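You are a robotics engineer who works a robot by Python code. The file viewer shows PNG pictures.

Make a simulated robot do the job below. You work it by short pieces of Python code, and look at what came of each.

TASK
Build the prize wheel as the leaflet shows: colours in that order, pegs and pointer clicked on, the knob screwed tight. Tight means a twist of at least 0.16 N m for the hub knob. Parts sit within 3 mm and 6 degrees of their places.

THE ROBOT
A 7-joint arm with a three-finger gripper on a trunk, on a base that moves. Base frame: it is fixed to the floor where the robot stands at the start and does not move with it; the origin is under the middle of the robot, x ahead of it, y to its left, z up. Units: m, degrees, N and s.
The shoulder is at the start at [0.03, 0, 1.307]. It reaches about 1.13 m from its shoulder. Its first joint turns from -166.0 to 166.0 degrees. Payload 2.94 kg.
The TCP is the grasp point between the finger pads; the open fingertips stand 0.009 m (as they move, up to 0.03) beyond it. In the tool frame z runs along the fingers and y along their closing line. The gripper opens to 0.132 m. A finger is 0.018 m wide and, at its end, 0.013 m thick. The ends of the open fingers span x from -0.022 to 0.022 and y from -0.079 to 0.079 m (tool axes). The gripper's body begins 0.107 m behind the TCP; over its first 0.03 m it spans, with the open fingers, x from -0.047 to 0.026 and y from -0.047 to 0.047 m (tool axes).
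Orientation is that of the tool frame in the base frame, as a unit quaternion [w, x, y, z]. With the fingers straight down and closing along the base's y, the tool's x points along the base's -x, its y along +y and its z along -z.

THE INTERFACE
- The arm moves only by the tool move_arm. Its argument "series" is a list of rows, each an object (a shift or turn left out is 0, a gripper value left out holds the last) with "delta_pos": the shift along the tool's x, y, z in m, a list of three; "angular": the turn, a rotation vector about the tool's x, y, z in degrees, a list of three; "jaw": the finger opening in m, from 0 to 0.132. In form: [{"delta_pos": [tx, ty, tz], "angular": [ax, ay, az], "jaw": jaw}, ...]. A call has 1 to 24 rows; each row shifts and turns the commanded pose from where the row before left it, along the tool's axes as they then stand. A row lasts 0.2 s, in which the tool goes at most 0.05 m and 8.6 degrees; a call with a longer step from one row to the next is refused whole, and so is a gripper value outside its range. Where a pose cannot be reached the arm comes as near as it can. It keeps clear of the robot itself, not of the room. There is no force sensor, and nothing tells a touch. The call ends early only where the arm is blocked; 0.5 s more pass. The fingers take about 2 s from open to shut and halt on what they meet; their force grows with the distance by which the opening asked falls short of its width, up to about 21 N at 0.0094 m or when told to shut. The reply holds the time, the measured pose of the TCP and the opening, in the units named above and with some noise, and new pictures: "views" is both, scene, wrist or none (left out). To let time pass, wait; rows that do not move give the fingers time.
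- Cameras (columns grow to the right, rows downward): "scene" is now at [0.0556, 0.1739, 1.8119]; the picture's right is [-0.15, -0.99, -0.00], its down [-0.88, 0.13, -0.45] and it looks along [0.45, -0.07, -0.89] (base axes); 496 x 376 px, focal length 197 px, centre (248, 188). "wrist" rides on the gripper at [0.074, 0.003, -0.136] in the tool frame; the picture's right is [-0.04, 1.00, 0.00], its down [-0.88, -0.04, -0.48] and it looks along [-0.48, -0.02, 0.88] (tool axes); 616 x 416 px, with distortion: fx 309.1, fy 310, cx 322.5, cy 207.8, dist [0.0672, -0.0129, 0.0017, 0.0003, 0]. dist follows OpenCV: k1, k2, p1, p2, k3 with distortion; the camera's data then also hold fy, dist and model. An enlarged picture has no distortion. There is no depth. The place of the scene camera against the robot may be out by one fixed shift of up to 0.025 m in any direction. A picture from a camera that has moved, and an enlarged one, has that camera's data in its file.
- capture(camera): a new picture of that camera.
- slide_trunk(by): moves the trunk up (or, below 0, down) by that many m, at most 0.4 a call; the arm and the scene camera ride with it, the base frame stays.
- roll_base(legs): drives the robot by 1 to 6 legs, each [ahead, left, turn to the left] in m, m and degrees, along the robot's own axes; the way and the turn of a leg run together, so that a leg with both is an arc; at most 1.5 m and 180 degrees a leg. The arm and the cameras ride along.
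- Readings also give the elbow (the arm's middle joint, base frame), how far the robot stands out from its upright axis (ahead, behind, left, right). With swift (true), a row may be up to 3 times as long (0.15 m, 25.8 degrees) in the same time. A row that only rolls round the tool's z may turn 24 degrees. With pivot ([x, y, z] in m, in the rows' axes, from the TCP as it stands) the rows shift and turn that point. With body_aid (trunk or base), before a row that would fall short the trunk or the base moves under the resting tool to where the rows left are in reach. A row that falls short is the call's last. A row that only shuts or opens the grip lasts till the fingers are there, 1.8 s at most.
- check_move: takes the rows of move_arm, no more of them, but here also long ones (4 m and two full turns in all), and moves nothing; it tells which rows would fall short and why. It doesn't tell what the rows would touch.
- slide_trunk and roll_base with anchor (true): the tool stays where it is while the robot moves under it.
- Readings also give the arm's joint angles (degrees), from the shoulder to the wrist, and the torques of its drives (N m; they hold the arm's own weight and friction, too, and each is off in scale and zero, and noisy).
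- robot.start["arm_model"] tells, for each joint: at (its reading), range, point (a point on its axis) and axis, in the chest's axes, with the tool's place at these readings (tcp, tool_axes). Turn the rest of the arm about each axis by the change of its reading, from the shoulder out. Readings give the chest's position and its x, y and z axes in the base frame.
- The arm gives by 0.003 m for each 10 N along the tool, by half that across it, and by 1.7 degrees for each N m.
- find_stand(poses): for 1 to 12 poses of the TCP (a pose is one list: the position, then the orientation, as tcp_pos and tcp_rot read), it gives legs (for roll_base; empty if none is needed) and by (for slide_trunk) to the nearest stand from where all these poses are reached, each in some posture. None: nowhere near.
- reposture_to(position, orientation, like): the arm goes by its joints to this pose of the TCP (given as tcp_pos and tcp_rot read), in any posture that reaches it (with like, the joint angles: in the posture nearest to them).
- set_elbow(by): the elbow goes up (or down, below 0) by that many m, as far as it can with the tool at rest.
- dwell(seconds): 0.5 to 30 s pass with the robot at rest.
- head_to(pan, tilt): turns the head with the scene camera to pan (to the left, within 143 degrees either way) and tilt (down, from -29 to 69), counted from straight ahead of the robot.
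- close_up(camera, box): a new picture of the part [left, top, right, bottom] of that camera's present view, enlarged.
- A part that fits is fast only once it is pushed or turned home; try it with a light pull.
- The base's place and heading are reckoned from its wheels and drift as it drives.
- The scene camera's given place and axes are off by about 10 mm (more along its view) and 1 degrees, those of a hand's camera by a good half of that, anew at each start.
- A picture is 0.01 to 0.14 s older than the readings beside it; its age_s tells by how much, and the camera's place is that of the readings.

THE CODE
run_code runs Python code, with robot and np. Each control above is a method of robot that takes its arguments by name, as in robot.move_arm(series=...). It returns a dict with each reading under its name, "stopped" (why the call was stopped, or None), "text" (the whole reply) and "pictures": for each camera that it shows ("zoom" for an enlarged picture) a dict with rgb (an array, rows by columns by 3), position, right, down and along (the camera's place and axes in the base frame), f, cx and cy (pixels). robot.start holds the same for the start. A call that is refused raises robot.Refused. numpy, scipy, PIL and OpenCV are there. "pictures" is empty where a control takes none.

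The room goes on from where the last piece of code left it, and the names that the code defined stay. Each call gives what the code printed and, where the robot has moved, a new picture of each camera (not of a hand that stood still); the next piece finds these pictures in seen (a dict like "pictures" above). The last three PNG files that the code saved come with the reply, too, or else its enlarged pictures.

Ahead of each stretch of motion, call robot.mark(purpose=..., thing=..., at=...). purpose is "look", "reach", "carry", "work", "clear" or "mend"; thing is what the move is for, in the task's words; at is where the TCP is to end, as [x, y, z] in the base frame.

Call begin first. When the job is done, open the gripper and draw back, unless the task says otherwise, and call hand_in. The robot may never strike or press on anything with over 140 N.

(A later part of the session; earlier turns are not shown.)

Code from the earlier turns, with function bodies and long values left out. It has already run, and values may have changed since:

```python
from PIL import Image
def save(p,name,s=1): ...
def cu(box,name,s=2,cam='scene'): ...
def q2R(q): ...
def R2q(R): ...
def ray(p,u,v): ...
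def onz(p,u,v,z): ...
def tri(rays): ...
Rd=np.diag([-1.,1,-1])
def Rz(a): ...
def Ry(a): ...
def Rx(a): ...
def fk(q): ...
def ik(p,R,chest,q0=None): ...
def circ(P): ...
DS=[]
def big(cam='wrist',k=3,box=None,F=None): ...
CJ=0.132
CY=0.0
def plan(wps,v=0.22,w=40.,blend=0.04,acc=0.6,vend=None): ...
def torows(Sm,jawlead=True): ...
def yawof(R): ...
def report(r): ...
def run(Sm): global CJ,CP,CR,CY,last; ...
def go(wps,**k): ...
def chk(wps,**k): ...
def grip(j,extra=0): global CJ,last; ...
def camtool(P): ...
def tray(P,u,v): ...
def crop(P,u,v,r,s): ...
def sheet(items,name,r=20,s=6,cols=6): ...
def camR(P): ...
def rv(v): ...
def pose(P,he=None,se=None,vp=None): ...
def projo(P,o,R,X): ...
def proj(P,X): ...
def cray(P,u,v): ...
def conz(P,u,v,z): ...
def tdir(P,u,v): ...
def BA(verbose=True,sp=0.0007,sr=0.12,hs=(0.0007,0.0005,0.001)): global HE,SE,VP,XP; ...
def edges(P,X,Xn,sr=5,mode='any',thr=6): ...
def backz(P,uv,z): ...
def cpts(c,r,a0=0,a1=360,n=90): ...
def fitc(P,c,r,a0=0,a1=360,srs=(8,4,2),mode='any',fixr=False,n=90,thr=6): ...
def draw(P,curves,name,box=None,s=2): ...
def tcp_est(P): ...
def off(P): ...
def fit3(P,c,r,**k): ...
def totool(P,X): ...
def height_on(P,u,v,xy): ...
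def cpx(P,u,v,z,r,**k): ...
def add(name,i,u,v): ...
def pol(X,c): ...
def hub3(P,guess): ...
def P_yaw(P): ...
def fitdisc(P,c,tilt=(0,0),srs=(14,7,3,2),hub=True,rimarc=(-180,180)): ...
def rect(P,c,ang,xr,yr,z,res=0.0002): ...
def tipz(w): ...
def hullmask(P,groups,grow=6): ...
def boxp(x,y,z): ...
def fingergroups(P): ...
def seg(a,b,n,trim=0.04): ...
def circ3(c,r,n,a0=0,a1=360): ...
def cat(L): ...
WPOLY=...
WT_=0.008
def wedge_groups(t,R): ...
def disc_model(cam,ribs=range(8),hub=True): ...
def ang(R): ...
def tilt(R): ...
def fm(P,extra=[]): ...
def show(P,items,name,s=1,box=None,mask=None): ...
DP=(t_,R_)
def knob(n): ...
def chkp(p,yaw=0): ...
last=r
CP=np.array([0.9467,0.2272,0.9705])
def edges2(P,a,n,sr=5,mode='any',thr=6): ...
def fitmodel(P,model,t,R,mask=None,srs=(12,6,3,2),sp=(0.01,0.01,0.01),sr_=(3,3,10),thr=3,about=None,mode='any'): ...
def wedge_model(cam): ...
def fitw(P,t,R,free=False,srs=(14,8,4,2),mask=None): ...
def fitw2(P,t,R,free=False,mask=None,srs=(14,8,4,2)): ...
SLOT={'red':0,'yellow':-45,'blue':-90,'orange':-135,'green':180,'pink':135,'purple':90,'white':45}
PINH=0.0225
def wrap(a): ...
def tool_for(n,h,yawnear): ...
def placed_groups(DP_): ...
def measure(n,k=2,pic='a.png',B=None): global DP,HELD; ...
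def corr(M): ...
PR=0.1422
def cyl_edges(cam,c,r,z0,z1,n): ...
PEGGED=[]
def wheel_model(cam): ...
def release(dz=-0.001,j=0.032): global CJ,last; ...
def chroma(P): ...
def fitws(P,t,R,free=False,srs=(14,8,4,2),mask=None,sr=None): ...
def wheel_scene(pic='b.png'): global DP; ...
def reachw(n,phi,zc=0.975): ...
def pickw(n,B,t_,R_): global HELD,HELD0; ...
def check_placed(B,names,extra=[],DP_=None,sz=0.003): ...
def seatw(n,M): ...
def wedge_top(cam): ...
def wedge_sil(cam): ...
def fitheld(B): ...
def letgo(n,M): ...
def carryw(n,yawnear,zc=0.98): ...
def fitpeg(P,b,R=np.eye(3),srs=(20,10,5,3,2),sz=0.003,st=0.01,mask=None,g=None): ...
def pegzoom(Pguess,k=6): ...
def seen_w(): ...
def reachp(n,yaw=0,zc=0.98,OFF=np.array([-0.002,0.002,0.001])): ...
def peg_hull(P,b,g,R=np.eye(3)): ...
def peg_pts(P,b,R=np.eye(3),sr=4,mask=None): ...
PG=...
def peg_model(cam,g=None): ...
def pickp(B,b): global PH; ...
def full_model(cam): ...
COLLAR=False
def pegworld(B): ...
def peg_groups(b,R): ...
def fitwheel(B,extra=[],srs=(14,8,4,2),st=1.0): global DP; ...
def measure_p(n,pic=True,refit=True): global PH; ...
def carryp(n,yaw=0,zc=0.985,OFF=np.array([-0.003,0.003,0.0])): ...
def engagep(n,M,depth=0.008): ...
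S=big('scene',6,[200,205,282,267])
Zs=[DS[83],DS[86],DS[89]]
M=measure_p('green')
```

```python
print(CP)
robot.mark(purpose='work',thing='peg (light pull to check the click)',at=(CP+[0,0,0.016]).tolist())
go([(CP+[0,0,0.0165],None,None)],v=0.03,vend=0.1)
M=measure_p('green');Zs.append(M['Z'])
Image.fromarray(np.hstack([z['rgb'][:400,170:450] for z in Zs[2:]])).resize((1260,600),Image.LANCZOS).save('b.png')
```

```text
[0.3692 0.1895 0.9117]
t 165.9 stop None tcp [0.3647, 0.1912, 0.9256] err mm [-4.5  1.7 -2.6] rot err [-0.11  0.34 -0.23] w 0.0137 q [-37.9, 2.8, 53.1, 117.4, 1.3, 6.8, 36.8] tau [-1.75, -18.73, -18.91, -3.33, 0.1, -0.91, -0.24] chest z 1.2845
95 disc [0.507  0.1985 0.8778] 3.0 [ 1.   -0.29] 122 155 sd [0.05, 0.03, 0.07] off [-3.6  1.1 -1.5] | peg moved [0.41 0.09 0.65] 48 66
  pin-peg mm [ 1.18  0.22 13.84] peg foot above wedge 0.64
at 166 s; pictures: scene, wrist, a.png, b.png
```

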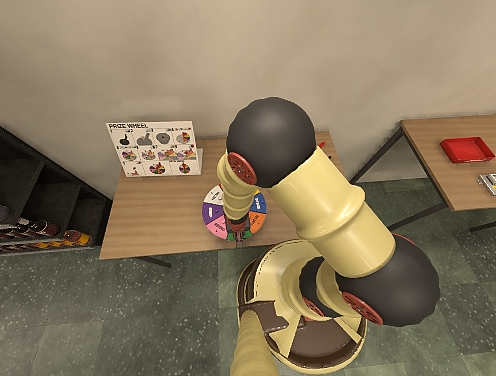

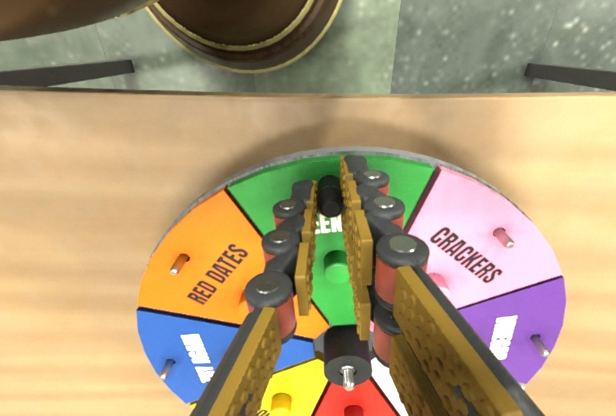

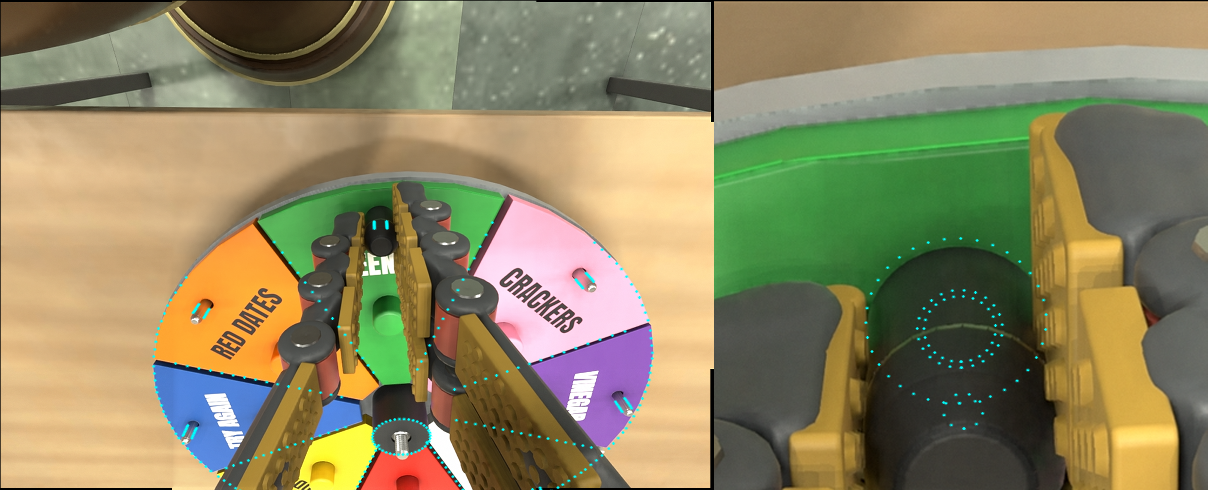

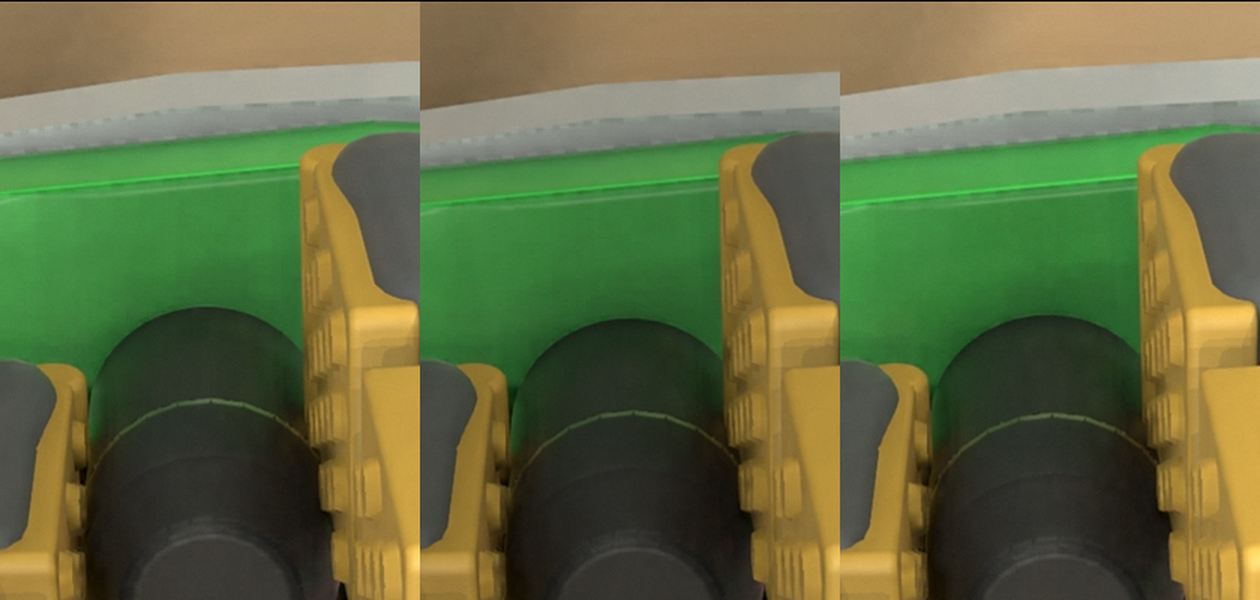

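```python
def letgop(n,dz=-0.005):
    robot.mark(purpose='clear',thing='peg',at=(CP+[0,0,0.06]).tolist())
    p=CP+[0,0,dz];run(np.array([np.r_[CP+[0,0,dz*0.6],CY,CJ],np.r_[p,CY,0.032],np.r_[p,CY,0.032],np.r_[p,CY,0.032]]));PEGGED.append(n)
def wheel_scene(pic='b.png'):
    global DP
    S=big('scene',6,[195,170,285,250])
    td,Rdd,q=fitmodel(S,full_model,[0.5068,0.1997,0.876],Rz(ang(DP[1])),None,srs=(10,6,3,2),sr_=(0.5,0.5,10),sp=(.001,.001,.001));print('scene wheel',td,round(ang(Rdd),2),tilt(Rdd),q['inl'],q['of'])
    DP=(np.array([0.5063,0.1995,0.8762]),Rz(ang(Rdd)))
    if pic: save(S,pic,1.0)
letgop('green',-0.0065)
B,b=reachp('p7',OFF=np.array([-0.003,0.002,-0.001]),zc=0.985)
wheel_scene()
B=pickp(B,b)
M=carryp('pink',OFF=np.array([-0.003,0.004,0.0]))
```

```text
t 167.0 stop None tcp [0.3663, 0.1923, 0.9224] err mm [-2.9  2.8  0.7] rot err [-0.11  0.34 -0.23] w 0.0314 q [-37.9, 3.4, 53.4, 116.9, 1.1, 6.5, 37.0] tau [-2.37, -17.46, -16.23, -0.91, 0.1, -0.08, -0.2] chest z 1.2868
t 170.4 stop None tcp [0.7705, 0.1293, 0.8884] err mm [-3.8  4.5 -0.6] rot err [-0.23  0.11 -0.23] w 0.0337 q [-11.2, 42.5, 32.5, 68.6, -0.2, 36.1, 11.5] tau [-2.28, -35.69, -24.17, -6.47, 0.09, -0.06, -0.14] chest z 1.2869
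hover [0.7712 0.1264 0.8193] {'of': 66, 'inl': 59, 'med': 0.2, 'sd': [0.09, 0.02, 0.21, 0.01, 0.01, 0.0]} in tool [-0.8 -2.1 69.7]
scene wheel [0.5062 0.1998 0.878 ] 3.25 [ 0.17 -0.17] 320 406
t 171.6 stop None tcp [0.7714, 0.1235, 0.8555] err mm [-3.6  0.9 -0.6] rot err [-0.23  0.23 -0.34] w 0.0284 q [-10.8, 46.1, 32.9, 66.6, -0.3, 34.5, 11.3] tau [-2.26, -35.77, -23.79, -6.64, 0.16, -0.09, -0.16] chest z 1.2869
t 172.6 stop None tcp [0.7715, 0.1235, 0.8556] err mm [-3.5  0.9 -0.5] rot err [ 0.11  0.34 -0.11] w 0.0132 q [-10.7, 46.0, 32.9, 66.6, 0.4, 34.4, 10.5] tau [-2.03, -35.88, -23.89, -6.69, 0.15, 0.0, -0.15] chest z 1.2869
held [0.7711 0.1241 0.8177] {'of': 65, 'inl': 48, 'med': 0.28, 'sd': [0.2, 0.02, 0.41, 0.1, 0.21, 0.0]} in tool [-0.35  0.3  37.17] tilt [ 0.41 -0.39]
t 176.2 stop None tcp [0.3993, 0.2933, 0.9397] err mm [-3.6  3.4 -0.7] rot err [ 0.    0.34 -0.11] w 0.0132 q [-46.3, 9.2, 47.6, 107.0, 0.8, 16.0, 45.7] tau [-1.27, -20.99, -18.76, -3.53, 0.2, -0.1, -0.2] chest z 1.2874
101 disc [0.5076 0.199  0.8781] 3.06 [-0.05 -0.3 ] 167 215 sd [0.05, 0.05, 0.08] off [-3.2  2.7  0.7] | peg moved [-0.01  0.08 -0.05] 42 65
  pin-peg mm [ 1.98  1.05 -2.92] peg foot above wedge 17.43
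at 176 s; pictures: scene, wrist, b.png, a.png
```

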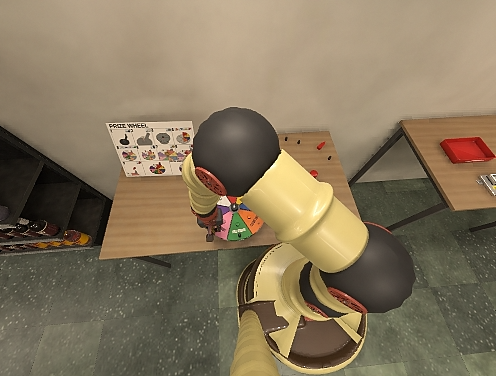

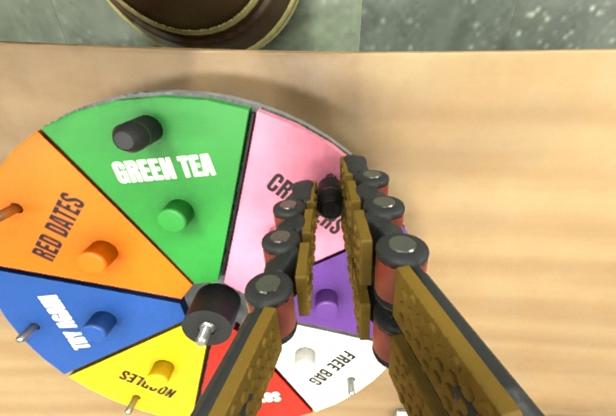

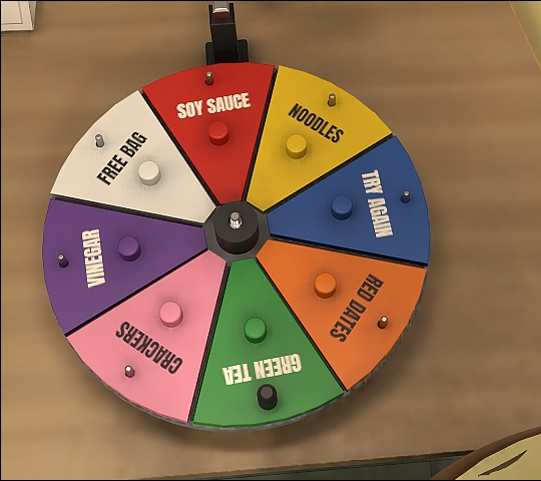

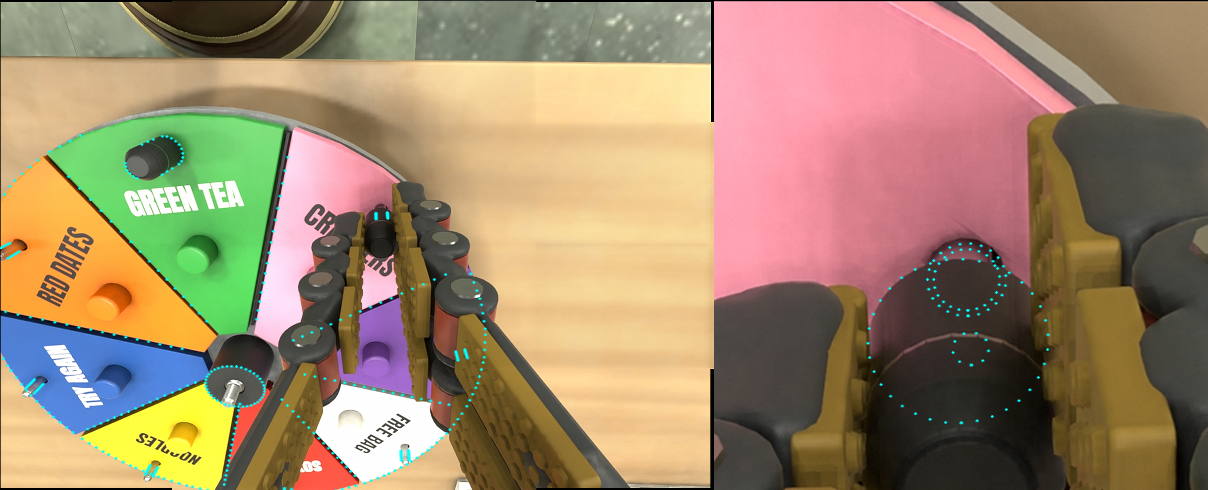

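```python
def seat_check(n,k=6):
    td,Rdd=DP;pb=td+Rdd@Rz(SLOT[n])@[PR,0,WT_];Z=pegzoom(pb+[0,0,0.012],k)
    a=fitmodel(Z,peg_model,pb,Rdd,fm(Z),srs=(16,8,4,2),sp=(1e-4,1e-4,0.005),sr_=(.01,.01,.001),thr=3)
    b_=fitmodel(Z,peg_model,pb,Rdd,fm(Z),srs=(16,8,4,2),sp=(.005,.005,0.005),sr_=(.01,.01,.001),thr=3)
    print('seat',n,'xy fixed',((a[0]-pb)*1000).round(2),a[2]['inl'],'free',((b_[0]-pb)*1000).round(2),b_[2]['inl'],b_[2]['of']);return Z
save(seat_check('green'),'b.png')
def pressp(n,M,over=0.0085):
    h=M['h'];d=M['e'].copy();d[2]=0;t0=M['B'];z0=CP[2];tl0=tilt(DP[1]);rad=(Rz(ang(DP[1])+SLOT[n])@[1,0,0])[:2];tau0=np.array(last['joint torques'])
    robot.mark(purpose='work',thing='peg (press until it clicks)',at=(CP+[0,0,-h-0.004]).tolist())
    go([(CP+0.5*d+[0,0,-h-over],None,None)],v=0.02,vend=0.1)
    M1=measure_p(n,pic=False);print('  PRESS tilt toward peg',round(float((tilt(DP[1])-tl0)@rad),2),'dtau',(np.array(last['joint torques'])-tau0).round(1)[1:4])
    robot.mark(purpose='work',thing='peg (light pull to check the click)',at=(CP+[0,0,0.014]).tolist())
    go([(np.r_[CP[:2],z0-h+0.006],None,None)],v=0.03,vend=0.1)
    M2=measure_p(n,pic=False);tl=float((tilt(DP[1])-tl0)@rad);print('  PULL tilt toward peg',round(tl,2),'dtau',(np.array(last['joint torques'])-tau0).round(1)[1:4])
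    Image.fromarray(np.hstack([m['Z']['rgb'][:400,130:490] for m in(M,M1,M2)])).save('a.png')
    return tl<-0.7 and M2['h']<0.0025
M=engagep('pink',M)
if abs(M['h']-0.0064)<0.003 and np.linalg.norm(M['b2']-M['b'])<0.001 and np.linalg.norm(M['e'][:2])<0.0015: ok=pressp('pink',M);print(ok)
```

```text
seat green xy fixed [-0.13 -0.01 -0.07] 66 free [-0.15  0.02 -0.02] 66 66
t 177.4 stop None tcp [0.4018, 0.2932, 0.9296] err mm [-3.   2.3  0.1] rot err [ 0.    0.46 -0.11] w 0.0132 q [-46.0, 10.8, 48.2, 105.9, 1.1, 15.2, 45.0] tau [-0.73, -22.07, -18.82, -2.74, 0.15, -0.23, -0.21] chest z 1.2874
105 disc [0.5075 0.2012 0.8778] 2.9 [-0.04 -0.24] 134 180 sd [0.05, 0.05, 0.08] off [-2.6  4.2 -0.3] | peg moved [-0.04  0.1   0.01] 41 64
  pin-peg mm [-0.34  1.1   8.65] peg foot above wedge 5.86
t 178.8 stop None tcp [0.4029, 0.2951, 0.919] err mm [-1.8  3.6  3.9] rot err [0.23 0.23 0.  ] w 0.0132 q [-45.9, 12.1, 48.8, 104.9, 1.5, 14.0, 44.5] tau [-0.26, -17.6, -15.45, -2.08, 0.02, -0.05, -0.22] chest z 1.2871
108 disc [0.508  0.1991 0.8773] 2.28 [-1.45  0.77] 102 129 sd [0.05, 0.07, 0.08] off [-1.   2.7  2.4] | peg moved [-0.03  0.09 -0.02] 45 64
  pin-peg mm [-0.84  1.32 15.6 ] peg foot above wedge -1.13
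  PRESS tilt toward peg 1.72 dtau [4.5 3.4 0.7]
t 179.9 stop None tcp [0.4033, 0.2939, 0.9282] err mm [-1.4  2.4 -1.4] rot err [ 0.    0.34 -0.23] w 0.0132 q [-46.0, 10.9, 48.2, 105.8, 1.1, 15.1, 45.1] tau [-2.02, -21.32, -19.37, -3.24, 0.14, 0.05, -0.23] chest z 1.2871
111 disc [0.5063 0.2002 0.8776] 2.43 [-0.03 -0.31] 145 176 sd [0.05, 0.05, 0.08] off [-2.8  3.3 -1. ] | peg moved [-0.23  0.22  0.12] 43 63
  pin-peg mm [-0.4   1.23  9.17] peg foot above wedge 5.34
  PULL tilt toward peg -0.05 dtau [ 0.8 -0.6 -0.5]
False
at 180 s; pictures: scene, wrist, b.png, a.png
```

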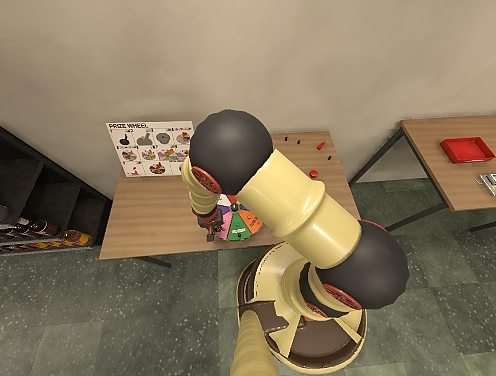

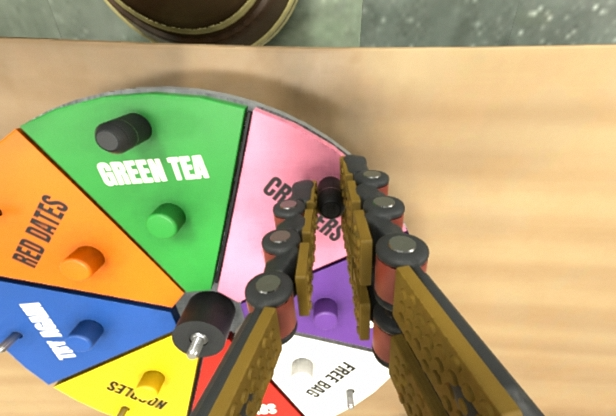

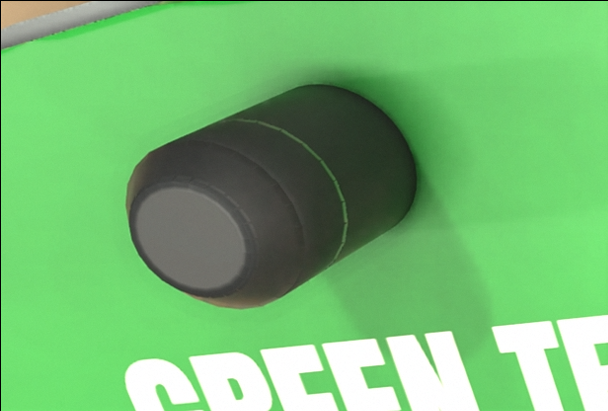

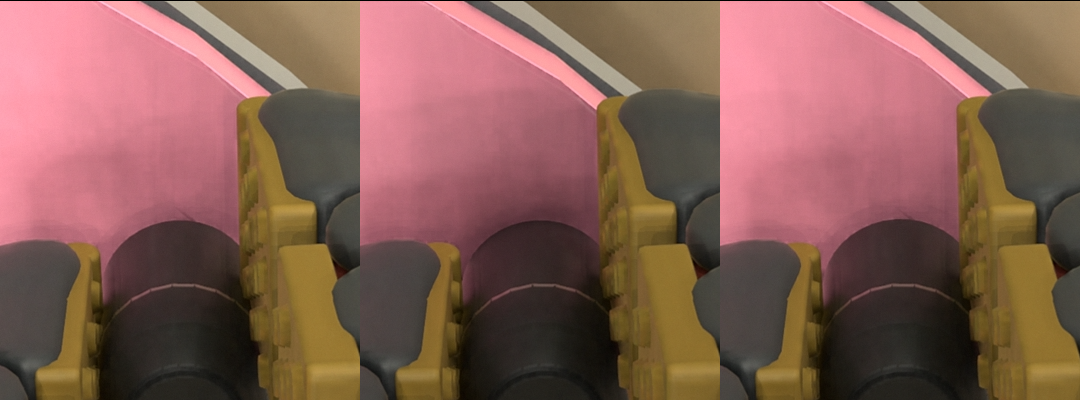

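```python
robot.mark(purpose='work',thing='peg (lift clear, press home again)',at=(CP+[0,0,0.011]).tolist())
go([(CP+[-0.0002,0.0005,0.0115],None,None)],v=0.03,vend=0.1)
M=measure_p('pink')
```

```text
t 180.9 stop None tcp [0.4025, 0.2949, 0.9408] err mm [-2.   2.9 -0.3] rot err [-0.11  0.23 -0.23] w 0.0132 q [-46.2, 9.5, 47.4, 106.6, 0.7, 16.6, 45.6] tau [-1.63, -21.8, -18.82, -2.86, 0.29, -0.11, -0.24] chest z 1.2871
114 disc [0.5067 0.1998 0.8761] 2.34 [ 0.09 -0.34] 176 218 sd [0.05, 0.05, 0.07] off [-2.   3.8 -0.8] | peg moved [-0.23  0.2   0.16] 45 63
  pin-peg mm [-0.38 -0.01 -3.79] peg foot above wedge 18.29
at 181 s; pictures: scene, wrist, a.png
```

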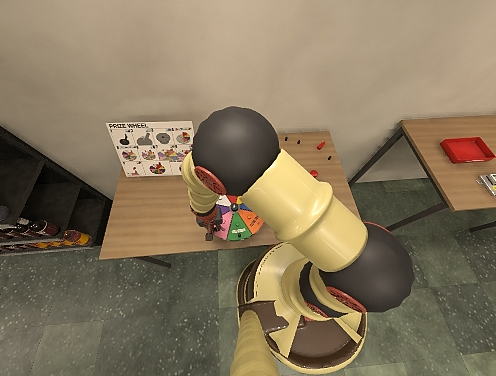

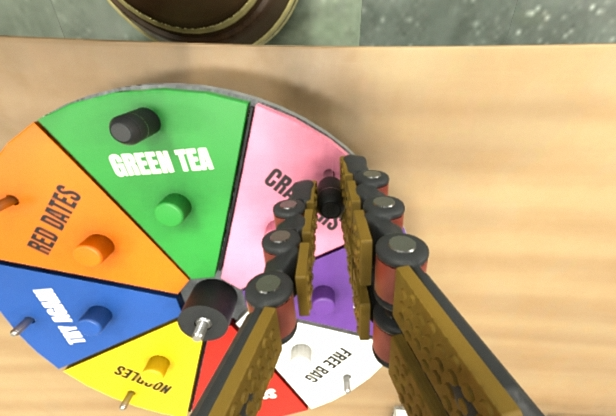

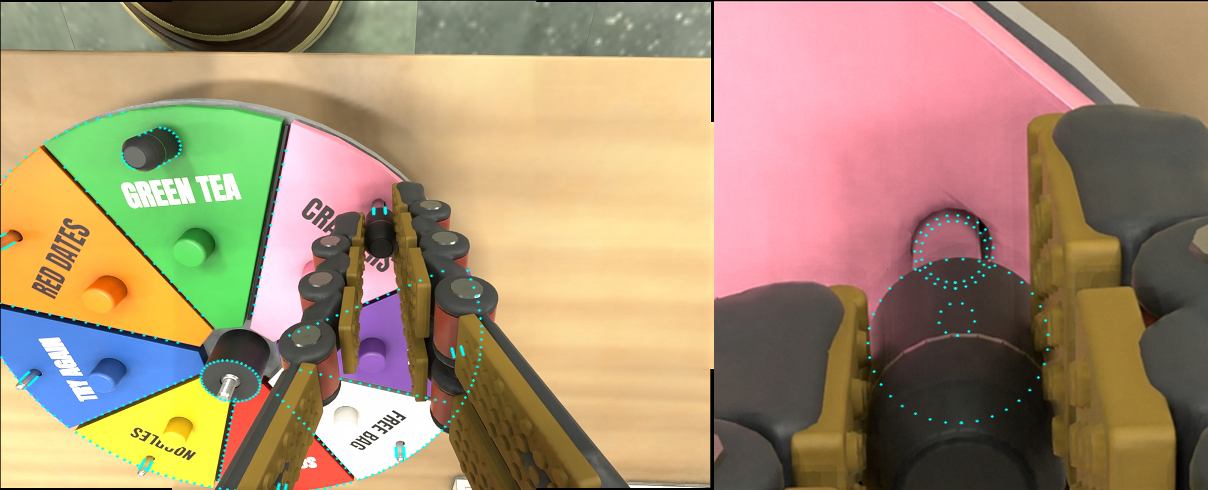

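```python
M['e']=M['e']+[-0.0003,-0.0003,0]
M=engagep('pink',M)
M['e']=M['e']+[-0.0003,-0.0005,0]
if abs(M['h']-0.0064)<0.003 and np.linalg.norm(M['b2']-M['b'])<0.001 and np.linalg.norm(M['e'][:2])<0.0015: ok=pressp('pink',M,0.0115);print(ok)
```

```text
t 182.1 stop None tcp [0.4011, 0.2943, 0.9286] err mm [-2.7  2.6 -0.7] rot err [-0.11  0.23 -0.23] w 0.0132 q [-46.3, 10.8, 48.2, 105.9, 0.7, 15.1, 45.8] tau [-2.59, -22.07, -18.84, -2.98, 0.17, -0.01, -0.11] chest z 1.2871
117 disc [0.5061 0.1995 0.8771] 2.51 [-0.15 -0.33] 148 178 sd [0.05, 0.05, 0.08] off [-3.2  2.9 -0.8] | peg moved [-0.21  0.21  0.1 ] 42 63
  pin-peg mm [0.43 0.59 8.59] peg foot above wedge 5.91
t 183.3 stop None tcp [0.4018, 0.2939, 0.9174] err mm [-2.   2.2  5.5] rot err [ 0.11  0.   -0.11] w 0.0132 q [-46.2, 12.4, 48.8, 104.7, 0.5, 14.0, 45.9] tau [-1.08, -15.48, -13.2, -1.71, 0.01, -0.45, -0.15] chest z 1.2857
120 disc [0.5064 0.1991 0.8771] 2.08 [-1.47  0.83] 100 127 sd [0.05, 0.07, 0.08] off [-1.7  3.1  4.4] | peg moved [-0.14  0.13  0.11] 44 63
  pin-peg mm [-0.63  1.14 16.41] peg foot above wedge -1.93
  PRESS tilt toward peg 1.76 dtau [6.6 5.6 1.3]
t 184.6 stop None tcp [0.4008, 0.2941, 0.931] err mm [-3.   2.4  1.6] rot err [0.   0.11 0.  ] w 0.0132 q [-46.3, 10.6, 48.2, 106.0, 0.5, 15.1, 46.0] tau [-2.31, -20.94, -18.48, -3.22, 0.24, -0.04, -0.23] chest z 1.2879
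123 disc [0.5062 0.1999 0.8781] 2.68 [-0.06 -0.34] 152 183 sd [0.05, 0.05, 0.08] off [-3.5  3.3  1.2] | peg moved [-0.21  0.16  0.2 ] 36 61
  pin-peg mm [0.47 0.3  7.67] peg foot above wedge 6.83
  PULL tilt toward peg -0.07 dtau [ 1.1  0.4 -0.2]
False
at 185 s; pictures: scene, wrist, a.png
```

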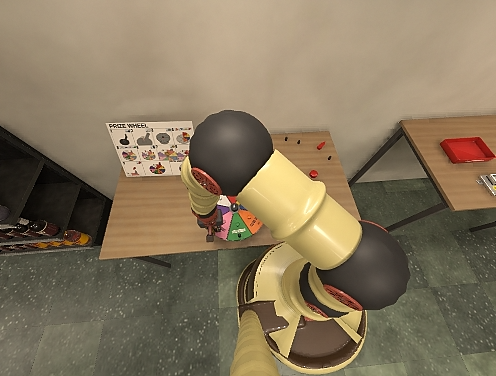

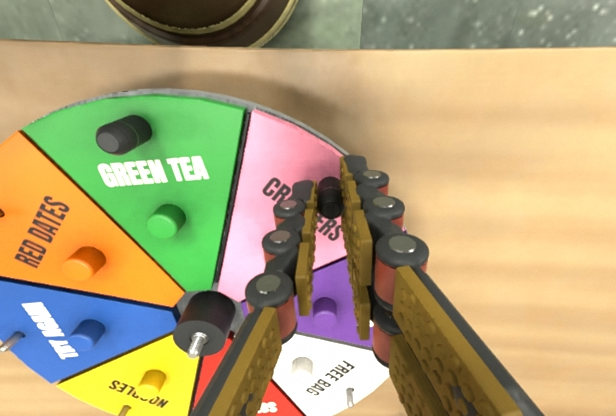

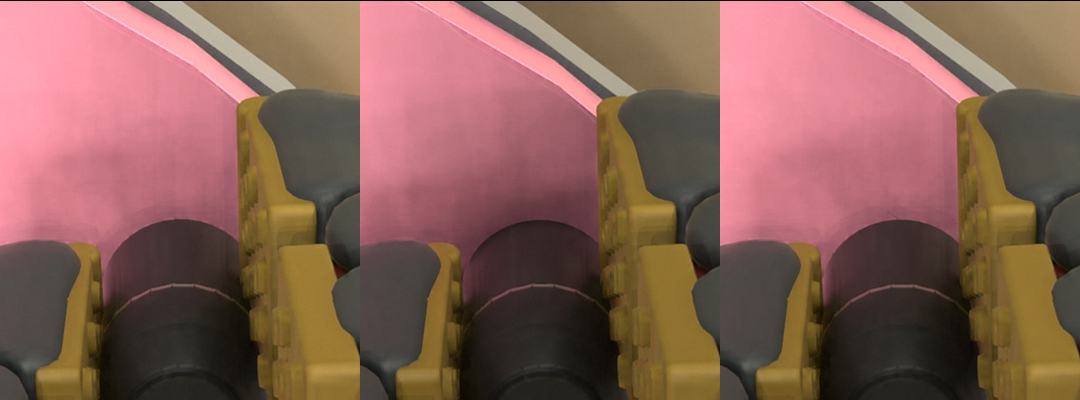

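```python
def pressp(n,M,over=0.0095,lift=0.0028):
    h=M['h'];d=M['e'].copy();d[2]=0;z0=CP[2];tl0=tilt(DP[1]);rad=(Rz(ang(DP[1])+SLOT[n])@[1,0,0])[:2];tau0=np.array(last['joint torques']);xy=CP[:2]+0.5*d[:2]
    robot.mark(purpose='work',thing='peg (press until it clicks)',at=(CP+[0,0,-h-0.004]).tolist())
    go([(np.r_[xy+0.0004*rad,z0-h-over],None,None)],v=0.02,vend=0.1)
    M1=measure_p(n,pic=False);print('  PRESS tilt toward peg',round(float((tilt(DP[1])-tl0)@rad),2),'dtau',(np.array(last['joint torques'])-tau0).round(1)[1:4])
    robot.mark(purpose='work',thing='peg (light pull to check the click)',at=(CP+[0,0,0.012]).tolist())
    go([(np.r_[xy,z0-(h-M1['h'])+lift],None,None)],v=0.025,vend=0.06)
    M2=measure_p(n,pic=False);tl=float((tilt(DP[1])-tl0)@rad);print('  PULL tilt toward peg',round(tl,2),'gap change',round((M2['h']-M1['h'])*1000,2),'dtau',(np.array(last['joint torques'])-tau0).round(1)[1:4])
    Image.fromarray(np.hstack([m['Z']['rgb'][:400,130:490] for m in(M,M1,M2)])).save('a.png')
    return bool(tl<-0.35 and M2['h']-M1['h']<0.0012)
robot.mark(purpose='work',thing='peg (lift clear, press home again)',at=(CP+[0,0,0.009]).tolist())
go([(CP+[0,0,0.009],None,None)],v=0.03,vend=0.1)
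M=measure_p('pink',pic=False)
M['e']=M['e']+[-0.0003,-0.0004,0]
M=engagep('pink',M)
M['e']=M['e']+[-0.0003,-0.0005,0]
if abs(M['h']-0.0064)<0.003 and np.linalg.norm(M['b2']-M['b'])<0.001 and np.linalg.norm(M['e'][:2])<0.0015: ok=pressp('pink',M,0.0105);print(ok)
```

```text
t 185.4 stop None tcp [0.4012, 0.2954, 0.9385] err mm [-2.6  3.7  0.1] rot err [-0.11  0.46 -0.11] w 0.0132 q [-46.3, 9.6, 47.6, 106.6, 0.8, 16.1, 45.7] tau [-1.77, -20.62, -19.51, -3.5, 0.14, -0.02, -0.18] chest z 1.2879
126 disc [0.5064 0.1996 0.8762] 2.36 [ 0.01 -0.11] 168 207 sd [0.05, 0.05, 0.07] off [-3.   3.3 -0.5] | peg moved [-0.21  0.16  0.19] 36 61
  pin-peg mm [ 0.75  0.68 -1.76] peg foot above wedge 16.26
t 186.5 stop None tcp [0.4, 0.2944, 0.9279] err mm [-4.3  2.4 -0.7] rot err [-0.11  0.46  0.  ] w 0.0132 q [-46.3, 10.7, 48.3, 106.0, 0.8, 15.0, 45.6] tau [-1.53, -21.18, -19.09, -3.31, 0.23, 0.03, -0.16] chest z 1.2879
129 disc [0.506  0.199  0.8776] 2.92 [-0.16 -0.28] 141 178 sd [0.05, 0.05, 0.08] off [-4.4  1.2 -0.1] | peg moved [-0.24  0.17  0.27] 40 61
  pin-peg mm [0.32 0.77 8.95] peg foot above wedge 5.55
t 187.8 stop None tcp [0.4029, 0.2966, 0.9172] err mm [-1.1  4.2  4.6] rot err [-0.11  0.   -0.23] w 0.0132 q [-46.5, 12.5, 48.7, 104.6, -0.3, 14.1, 47.0] tau [-3.52, -16.1, -14.14, -2.23, 0.45, -0.52, -0.29] chest z 1.2879
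132 disc [0.5073 0.1998 0.8776] 1.92 [-1.57  0.81] 97 128 sd [0.05, 0.07, 0.08] off [-0.9  3.7  4.1] | peg moved [-0.05  0.01  0.1 ] 38 61
  pin-peg mm [-0.56  0.89 16.31] peg foot above wedge -1.83
  PRESS tilt toward peg 1.78 dtau [5.1 4.9 1.1]
t 189.1 stop None tcp [0.4015, 0.2938, 0.9229] err mm [-2.8  1.7 -1.2] rot err [ 0.    0.46 -0.11] w 0.0132 q [-46.1, 11.4, 48.6, 105.5, 1.3, 14.5, 44.9] tau [-2.48, -22.69, -19.81, -2.98, 0.3, 0.19, -0.19] chest z 1.2869
135 disc [0.5068 0.1995 0.8787] 2.6 [ 0.3  -0.75] 124 155 sd [0.05, 0.06, 0.08] off [-2.5  2.2 -0.3] | peg moved [-0.07  0.01  0.21] 41 61
  pin-peg mm [ 0.09  0.4  16.35] peg foot above wedge -1.85
  PULL tilt toward peg -0.66 gap change -0.02 dtau [-1.5 -0.7  0.3]
True
at 189 s; pictures: scene, wrist, a.png
```

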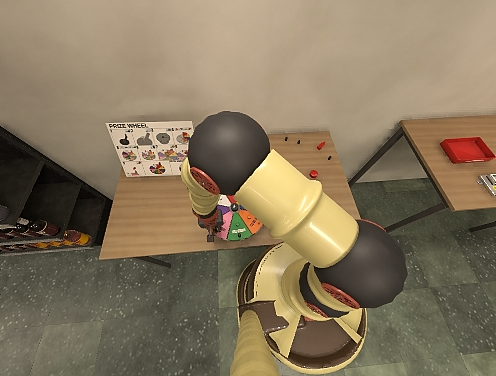

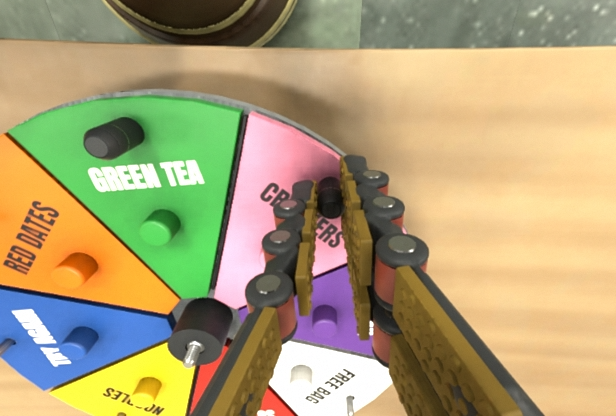

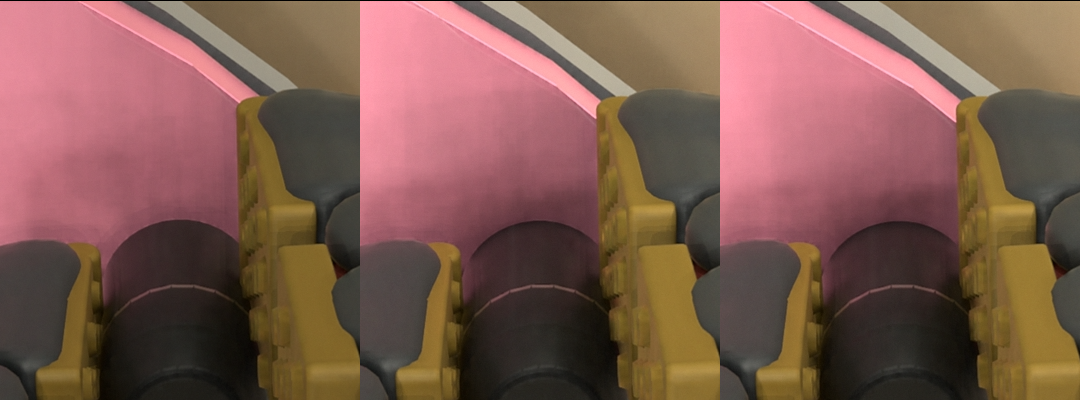

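```python
letgop('pink',-0.0025)
B,b=reachp('p2',OFF=np.array([-0.002,0.002,-0.001]),zc=0.985)
wheel_scene(None)
B=pickp(B,b)
M=carryp('purple',OFF=np.array([-0.003,0.003,0.0]))
save(seat_check('pink'),'b.png')
```

```text
t 190.5 stop None tcp [0.401, 0.2945, 0.9206] err mm [-3.3  2.4 -1. ] rot err [ 0.11  0.11 -0.23] w 0.0326 q [-46.2, 11.8, 48.6, 105.3, 0.7, 14.3, 45.7] tau [-2.38, -21.79, -18.7, -3.14, 0.12, -0.16, -0.17] chest z 1.287
t 194.7 stop None tcp [0.9105, 0.0772, 0.8869] err mm [-2.9  2.1 -2.1] rot err [-0.34  0.   -0.23] w 0.0344 q [-5.6, 64.3, 18.4, 43.5, -0.4, 53.4, 6.1] tau [-2.39, -41.88, -26.59, -9.17, 0.28, -0.04, -0.22] chest z 1.2861
hover [0.9114 0.078  0.8193] {'of': 66, 'inl': 60, 'med': 0.22, 'sd': [0.09, 0.02, 0.22, 0.01, 0.01, 0.0]} in tool [-0.  -0.1 68. ]
scene wheel [0.5063 0.1996 0.8772] 2.48 [ 0.1  -0.24] 320 412
t 196.0 stop None tcp [0.9116, 0.0758, 0.8564] err mm [-1.8  1.  -1.4] rot err [ 0.    0.11 -0.34] w 0.0285 q [-5.5, 68.0, 17.9, 41.2, 0.1, 52.7, 5.7] tau [-1.67, -42.37, -26.62, -8.89, 0.28, -0.08, -0.21] chest z 1.2861
t 197.2 stop None tcp [0.9117, 0.0753, 0.8546] err mm [-1.7  0.5 -3.2] rot err [-0.11  0.23 -0.34] w 0.0137 q [-5.4, 68.1, 17.8, 41.1, 0.0, 52.8, 5.7] tau [-2.12, -42.12, -26.71, -9.0, 0.21, -0.03, -0.19] chest z 1.2861
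held [0.912  0.0754 0.8171] {'of': 66, 'inl': 51, 'med': 0.26, 'sd': [0.18, 0.02, 0.37, 0.1, 0.2, 0.0]} in tool [-0.12  0.31 37.35] tilt [ 0.43 -0.26]
t 201.5 stop None tcp [0.5008, 0.3405, 0.9406] err mm [-2.2  2.2  0. ] rot err [-0.11  0.23 -0.34] w 0.0137 q [-41.7, 19.8, 42.0, 93.0, 0.4, 25.2, 41.6] tau [-2.36, -26.71, -21.86, -5.17, 0.07, 0.07, -0.12] chest z 1.2865
141 disc [0.5057 0.2007 0.8783] 2.17 [0.72 0.19] 99 184 sd [0.09, 0.1, 0.13] off [-1.5  2.1 -0.3] | peg moved [-0.06  0.11  0.06] 50 66
  pin-peg mm [-0.8   2.29 -2.43] peg foot above wedge 16.93
seat pink xy fixed [0. 0. 0.] 0 free [0. 0. 0.] 0 0
at 201 s; pictures: scene, wrist, a.png, b.png
```

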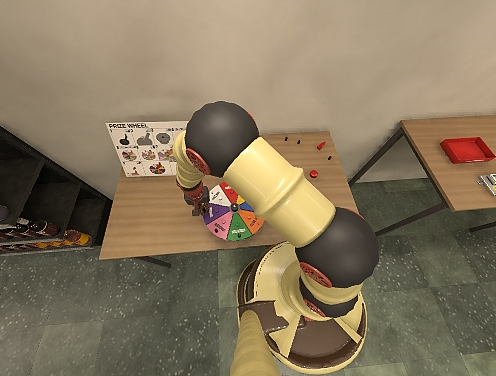

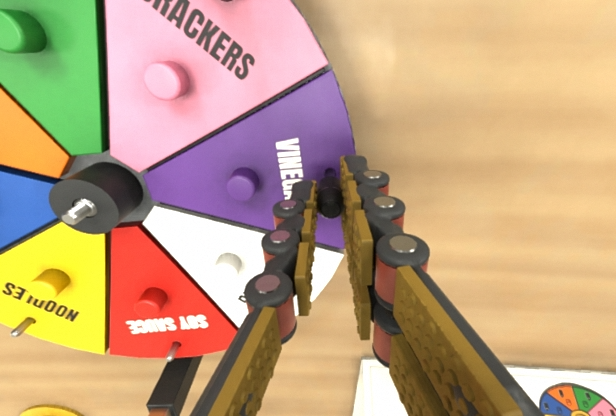

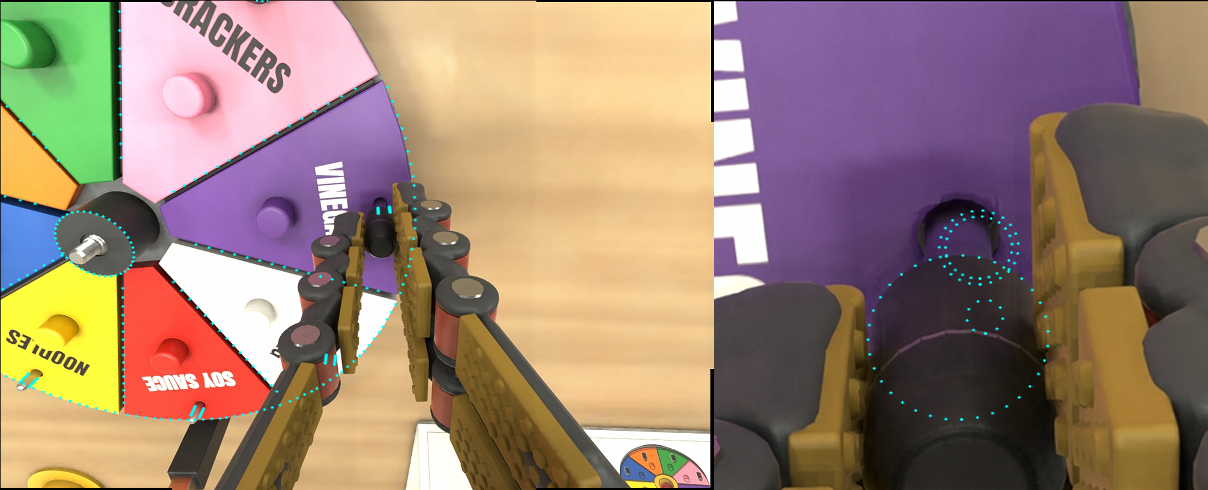

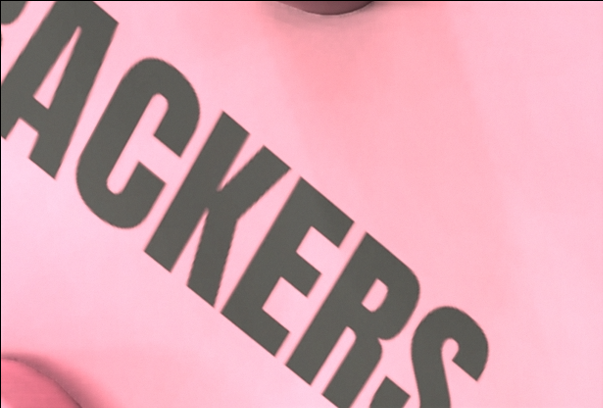

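```python
def full_model(cam,outer=True):
    L=[circ3([0,0,0.027],0.01805,40)] if not COLLAR else []
    for m,s in SLOT.items():
        Rr=Rz(s);c=Rr.T@cam
        for i in range(7):
            a,b=WPOLY[i],WPOLY[(i+1)%8];ln=np.linalg.norm(b-a);nr=np.array([b[1]-a[1],a[0]-b[0]])/ln;f=(c[:2]-a)@nr/c[2]
            if (f<-0.02 and i in(0,6)) or (0<i<6 and (f<-0.35 or (outer and f<0))):
                X,T=seg([*a,WT_],[*b,WT_],max(4,int(ln/0.008)),0.1);L.append((X@Rr.T,T@Rr.T))
        pc=Rr@[PR,0,0]
        if m in PEGGED:
            X,T=peg_model(cam-pc-[0,0,WT_]);L.append((X[::3]+pc+[0,0,WT_],T[::3]))
        else: L+=cyl_edges(cam,pc,0.00295,0.010,0.018,8)
    return cat(L)
def fitwheel(B,extra=[],level=True):
    global DP
    m=fm(B,extra)
    t0,R0=(np.array([DP[0][0],DP[0][1],0.8764]),Rz(ang(DP[1]))) if level else DP
    kw=dict(sr_=(0.1,0.1,5),sp=(.003,.003,.0004)) if level else dict(sr_=(1.5,1.5,5),sp=(.003,.003,.002))
    td,Rdd,qd=fitmodel(B,lambda c:full_model(c,False),t0,R0,m,srs=(14,8,4,2),thr=4,**kw)
    DP=(td,Rdd);return qd
def pinfoot(Z,pb,b):
    o,_=pose(Z);az=np.degrees(np.arctan2(*(o-pb)[1::-1]))
    best=None
    for dx in(-.001,0,.001):
        for dy in(-.001,0,.001):
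            try: c,r_,q=fitc(Z,pb+[dx,dy,0],0.0035,az-85,az+85,srs=(9,5,2),mode='up',n=40,thr=2,fixr=True)
            except Exception: continue
            if best is None or (q[0]/(q[1]+0.03))>best[2][0]/(best[2][1]+0.03): best=(c,r_,q)
    return best
B,Z=M['B'],M['Z'];b,Rp=pegworld(B);DP=(np.array([0.5063,0.1995,0.8762]),Rz(2.48))
qd=fitwheel(B,peg_groups(b,Rp));td,Rdd=DP;print(td,ang(Rdd),tilt(Rdd),qd);pb=td+Rdd@Rz(90)@[PR,0,WT_];hc=pinfoot(Z,pb,b);print(pb,hc,b)
draw(Z,[cpts(pb,0.00295,n=24),cpts(hc[0],0.0035,n=24)],'a.png',[200,120,420,260],4)
```

```text
[0.5069 0.1992 0.8759] 2.2430067599137478 [0.17 0.16] {'of': 174, 'inl': 104, 'med': 0.51, 'sd': [0.12, 0.16, 0.19, 0.07, 0.05, 0.02]}
[0.5013 0.3413 0.8835] (array([0.5001, 0.3411, 0.8835]), 0.0035, (37, 0.03)) [0.5014 0.3406 0.9029]
at 201 s; pictures: a.png
```

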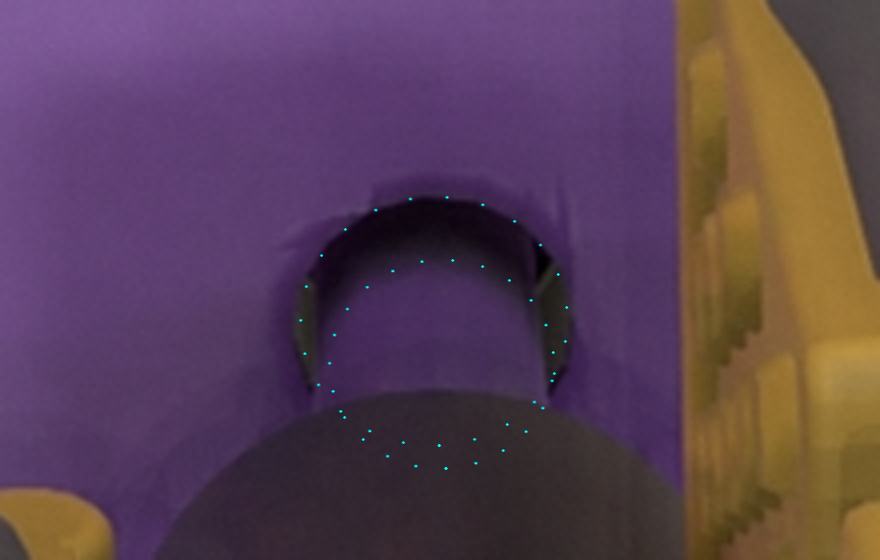

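```python
BIAS=np.zeros(3)
def measure_p(n,pic=True,level=True,hole=False,B=None,Z=None):
    global PH,BIAS
    B=B or big(k=2);b,Rp=pegworld(B);qd=fitwheel(B,peg_groups(b,Rp),level);td,Rdd=DP;Rs=Rdd@Rz(SLOT[n])
    Z=Z or big(k=6,box=[279,140,381,228]);pb=td+Rs@[PR,0,WT_]
    b2,R2,q=fitpeg(Z,b,Rp,srs=(12,6,3,2),sz=0.0003,st=0.3);hc=None
    if hole:
        hc=pinfoot(Z,pb,b);v=pb-hc[0];v[2]=0;L=np.linalg.norm(v);BIAS=-v*max(0,1-0.0004/L) if (hc[2][0]>25 and hc[2][1]<0.08 and L<0.003) else np.zeros(3)
        print('  hole-model',(-v*1000).round(2),hc[2],'bias',(BIAS*1000).round(2))
    pin=td+Rs@[PR,0,PINH]+BIAS;e=pin-b;h=(b-pb)@Rdd[:,2]
    print(B['id'],'disc',td,round(ang(Rdd),2),tilt(Rdd),qd['inl'],qd['of'],'off',(off(B)*1000).round(1),'| peg moved',((b2-b)*1000).round(2),q['inl'],q['of'],'| pin-peg',(e*1000).round(2),'h',round(h*1000,2))
    if pic:
        i1=show(B,[(full_model,td,Rdd)],None,0.5)
        i2=draw(Z,[cpts(pb+BIAS,0.00295,n=24),cpts(b,PG['r'],n=36)],None,[100,60,520,460],i1.shape[0]/400)
        hh=min(len(i1),len(i2));Image.fromarray(np.hstack([i1[:hh],i2[:hh]])).save('a.png')
    return dict(B=B,Z=Z,e=e,b=b,pb=pb,h=h,b2=b2)
def carryp(n,yaw=0,zc=0.985,OFF=np.array([-0.003,0.003,0.0])):
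    td,Rdd=DP;pin=td+Rz(ang(Rdd)+SLOT[n])@[PR,0,0]+[0,0,PINH+0.0055];p=pin-Rz(yaw)@Rd@PH[0]
    robot.mark(purpose='carry',thing='peg onto the pin of the '+n+' wedge',at=(p-[0,0,0.02]).tolist())
    go([(np.r_[CP[:2],zc],None,None),(np.r_[p[:2],zc]-OFF,yaw,None),(p-OFF,yaw,None)],blend=0.035,vend=0.3,w=42)
    return measure_p(n,hole=True)
def pressp(n,M,over=0.0095,lift=0.0028):
    h=M['h'];d=M['e'].copy();d[2]=0;z0=CP[2];tau0=np.array(last['joint torques']);xy=CP[:2]+0.5*d[:2];ez0=last['tcp_pos'][2]-CP[2]
    M=measure_p(n,pic=False,level=False,B=M['B'],Z=M['Z']);h1=M['h'];tl0=tilt(DP[1]);rad=(Rz(ang(DP[1])+SLOT[n])@[1,0,0])[:2]
    robot.mark(purpose='work',thing='peg (press until it clicks)',at=(CP+[0,0,-h-0.004]).tolist())
    go([(np.r_[xy+0.0004*rad,z0-h-over],None,None)],v=0.02,vend=0.1)
    M1=measure_p(n,pic=False,level=False);print('  PRESS tilt toward peg',round(float((tilt(DP[1])-tl0)@rad),2),'travel',round((h1-M1['h'])*1000,1),'give',round((last['tcp_pos'][2]-CP[2]-ez0)*1000,1),'dtau',(np.array(last['joint torques'])-tau0).round(1)[1:4])
    robot.mark(purpose='work',thing='peg (light pull to check the click)',at=(CP+[0,0,0.012]).tolist())
    go([(np.r_[xy,z0-np.clip(h1-M1['h'],h-0.001,h+0.002)+lift],None,None)],v=0.025,vend=0.06)
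    M2=measure_p(n,pic=False,level=False);tl=float((tilt(DP[1])-tl0)@rad);print('  PULL tilt toward peg',round(tl,2),'gap change',round((M2['h']-M1['h'])*1000,2),'dtau',(np.array(last['joint torques'])-tau0).round(1)[1:4])
    Image.fromarray(np.hstack([m['Z']['rgb'][:400,130:490] for m in(M,M1,M2)])).save('a.png')
    return bool(tl<-0.35 and M2['h']-M1['h']<0.0012)
def fitp(n,M,**k):
    M=engagep(n,M)
    if abs(M['h']-0.0064)<0.003 and np.linalg.norm(M['b2']-M['b'])<0.001 and np.linalg.norm(M['e'][:2])<0.002: return pressp(n,M,**k)
    print('CHECK')
M=measure_p('purple',hole=True,B=B,Z=Z,pic=False)
print(fitp('purple',M))
```

```text
hole-model [-1.21 -0.14 -0.  ] (37, 0.03) bias [-0.82 -0.09 -0.  ]
141 disc [0.5069 0.1991 0.8759] 2.24 [0.17 0.16] 102 174 off [-1.5  2.1 -0.3] | peg moved [ 0.04  0.08 -0.2 ] 33 50 | pin-peg [-0.78  0.64 -4.89] h 19.39
t 202.6 stop None tcp [0.4999, 0.3406, 0.9255] err mm [-2.3  1.7 -2.2] rot err [-0.23  0.23 -0.23] w 0.0137 q [-41.9, 21.2, 42.6, 92.2, 0.2, 24.1, 41.9] tau [-2.03, -26.65, -21.74, -5.35, 0.24, -0.15, -0.22] chest z 1.2865
145 disc [0.5072 0.1994 0.8766] 2.43 [0.02 0.13] 94 165 off [-1.7  2.4 -0.9] | peg moved [-0.06  0.1   0.08] 51 66 | pin-peg [-0.15 -0.08  9.31] h 5.19
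145 disc [0.5057 0.2012 0.8794] 2.34 [0.66 0.31] 82 164 off [-1.7  2.4 -0.9] | peg moved [-0.06  0.1   0.08] 51 66 | pin-peg [-1.15  1.8  11.76] h 2.74
t 203.7 stop None tcp [0.5014, 0.3406, 0.9173] err mm [-0.8  1.3  4.3] rot err [-0.11  0.11 -0.23] w 0.0137 q [-42.0, 22.2, 42.9, 91.6, 0.0, 23.2, 42.2] tau [-4.25, -22.15, -17.78, -4.49, 0.71, -0.87, -0.26] chest z 1.287
147 disc [0.5048 0.2006 0.8792] 2.51 [0.5  2.06] 81 147 off [-2.9  1.1  4.4] | peg moved [-0.06  0.06  0.09] 50 66 | pin-peg [-1.44  2.67 16.63] h -2.22
  PRESS tilt toward peg 1.76 travel 5.0 give 6.5 dtau [4.5 4.  0.9]
t 204.7 stop None tcp [0.499, 0.3407, 0.9232] err mm [-3.2  1.8 -2.3] rot err [ 0.11  0.34 -0.34] w 0.0137 q [-41.9, 21.2, 42.8, 92.3, 0.5, 23.5, 41.7] tau [-2.58, -28.37, -23.24, -5.65, 0.43, -0.16, -0.21] chest z 1.2871
149 disc [0.5052 0.2014 0.8799] 2.87 [ 0.84 -0.5 ] 85 165 off [-3.2  1.9 -1.1] | peg moved [-0.07  0.09  0.08] 47 66 | pin-peg [-1.34  2.09 16.66] h -2.13
  PULL tilt toward peg -0.82 gap change 0.08 dtau [-1.7 -1.5 -0.3]
True
at 205 s; pictures: scene, wrist, a.png
```

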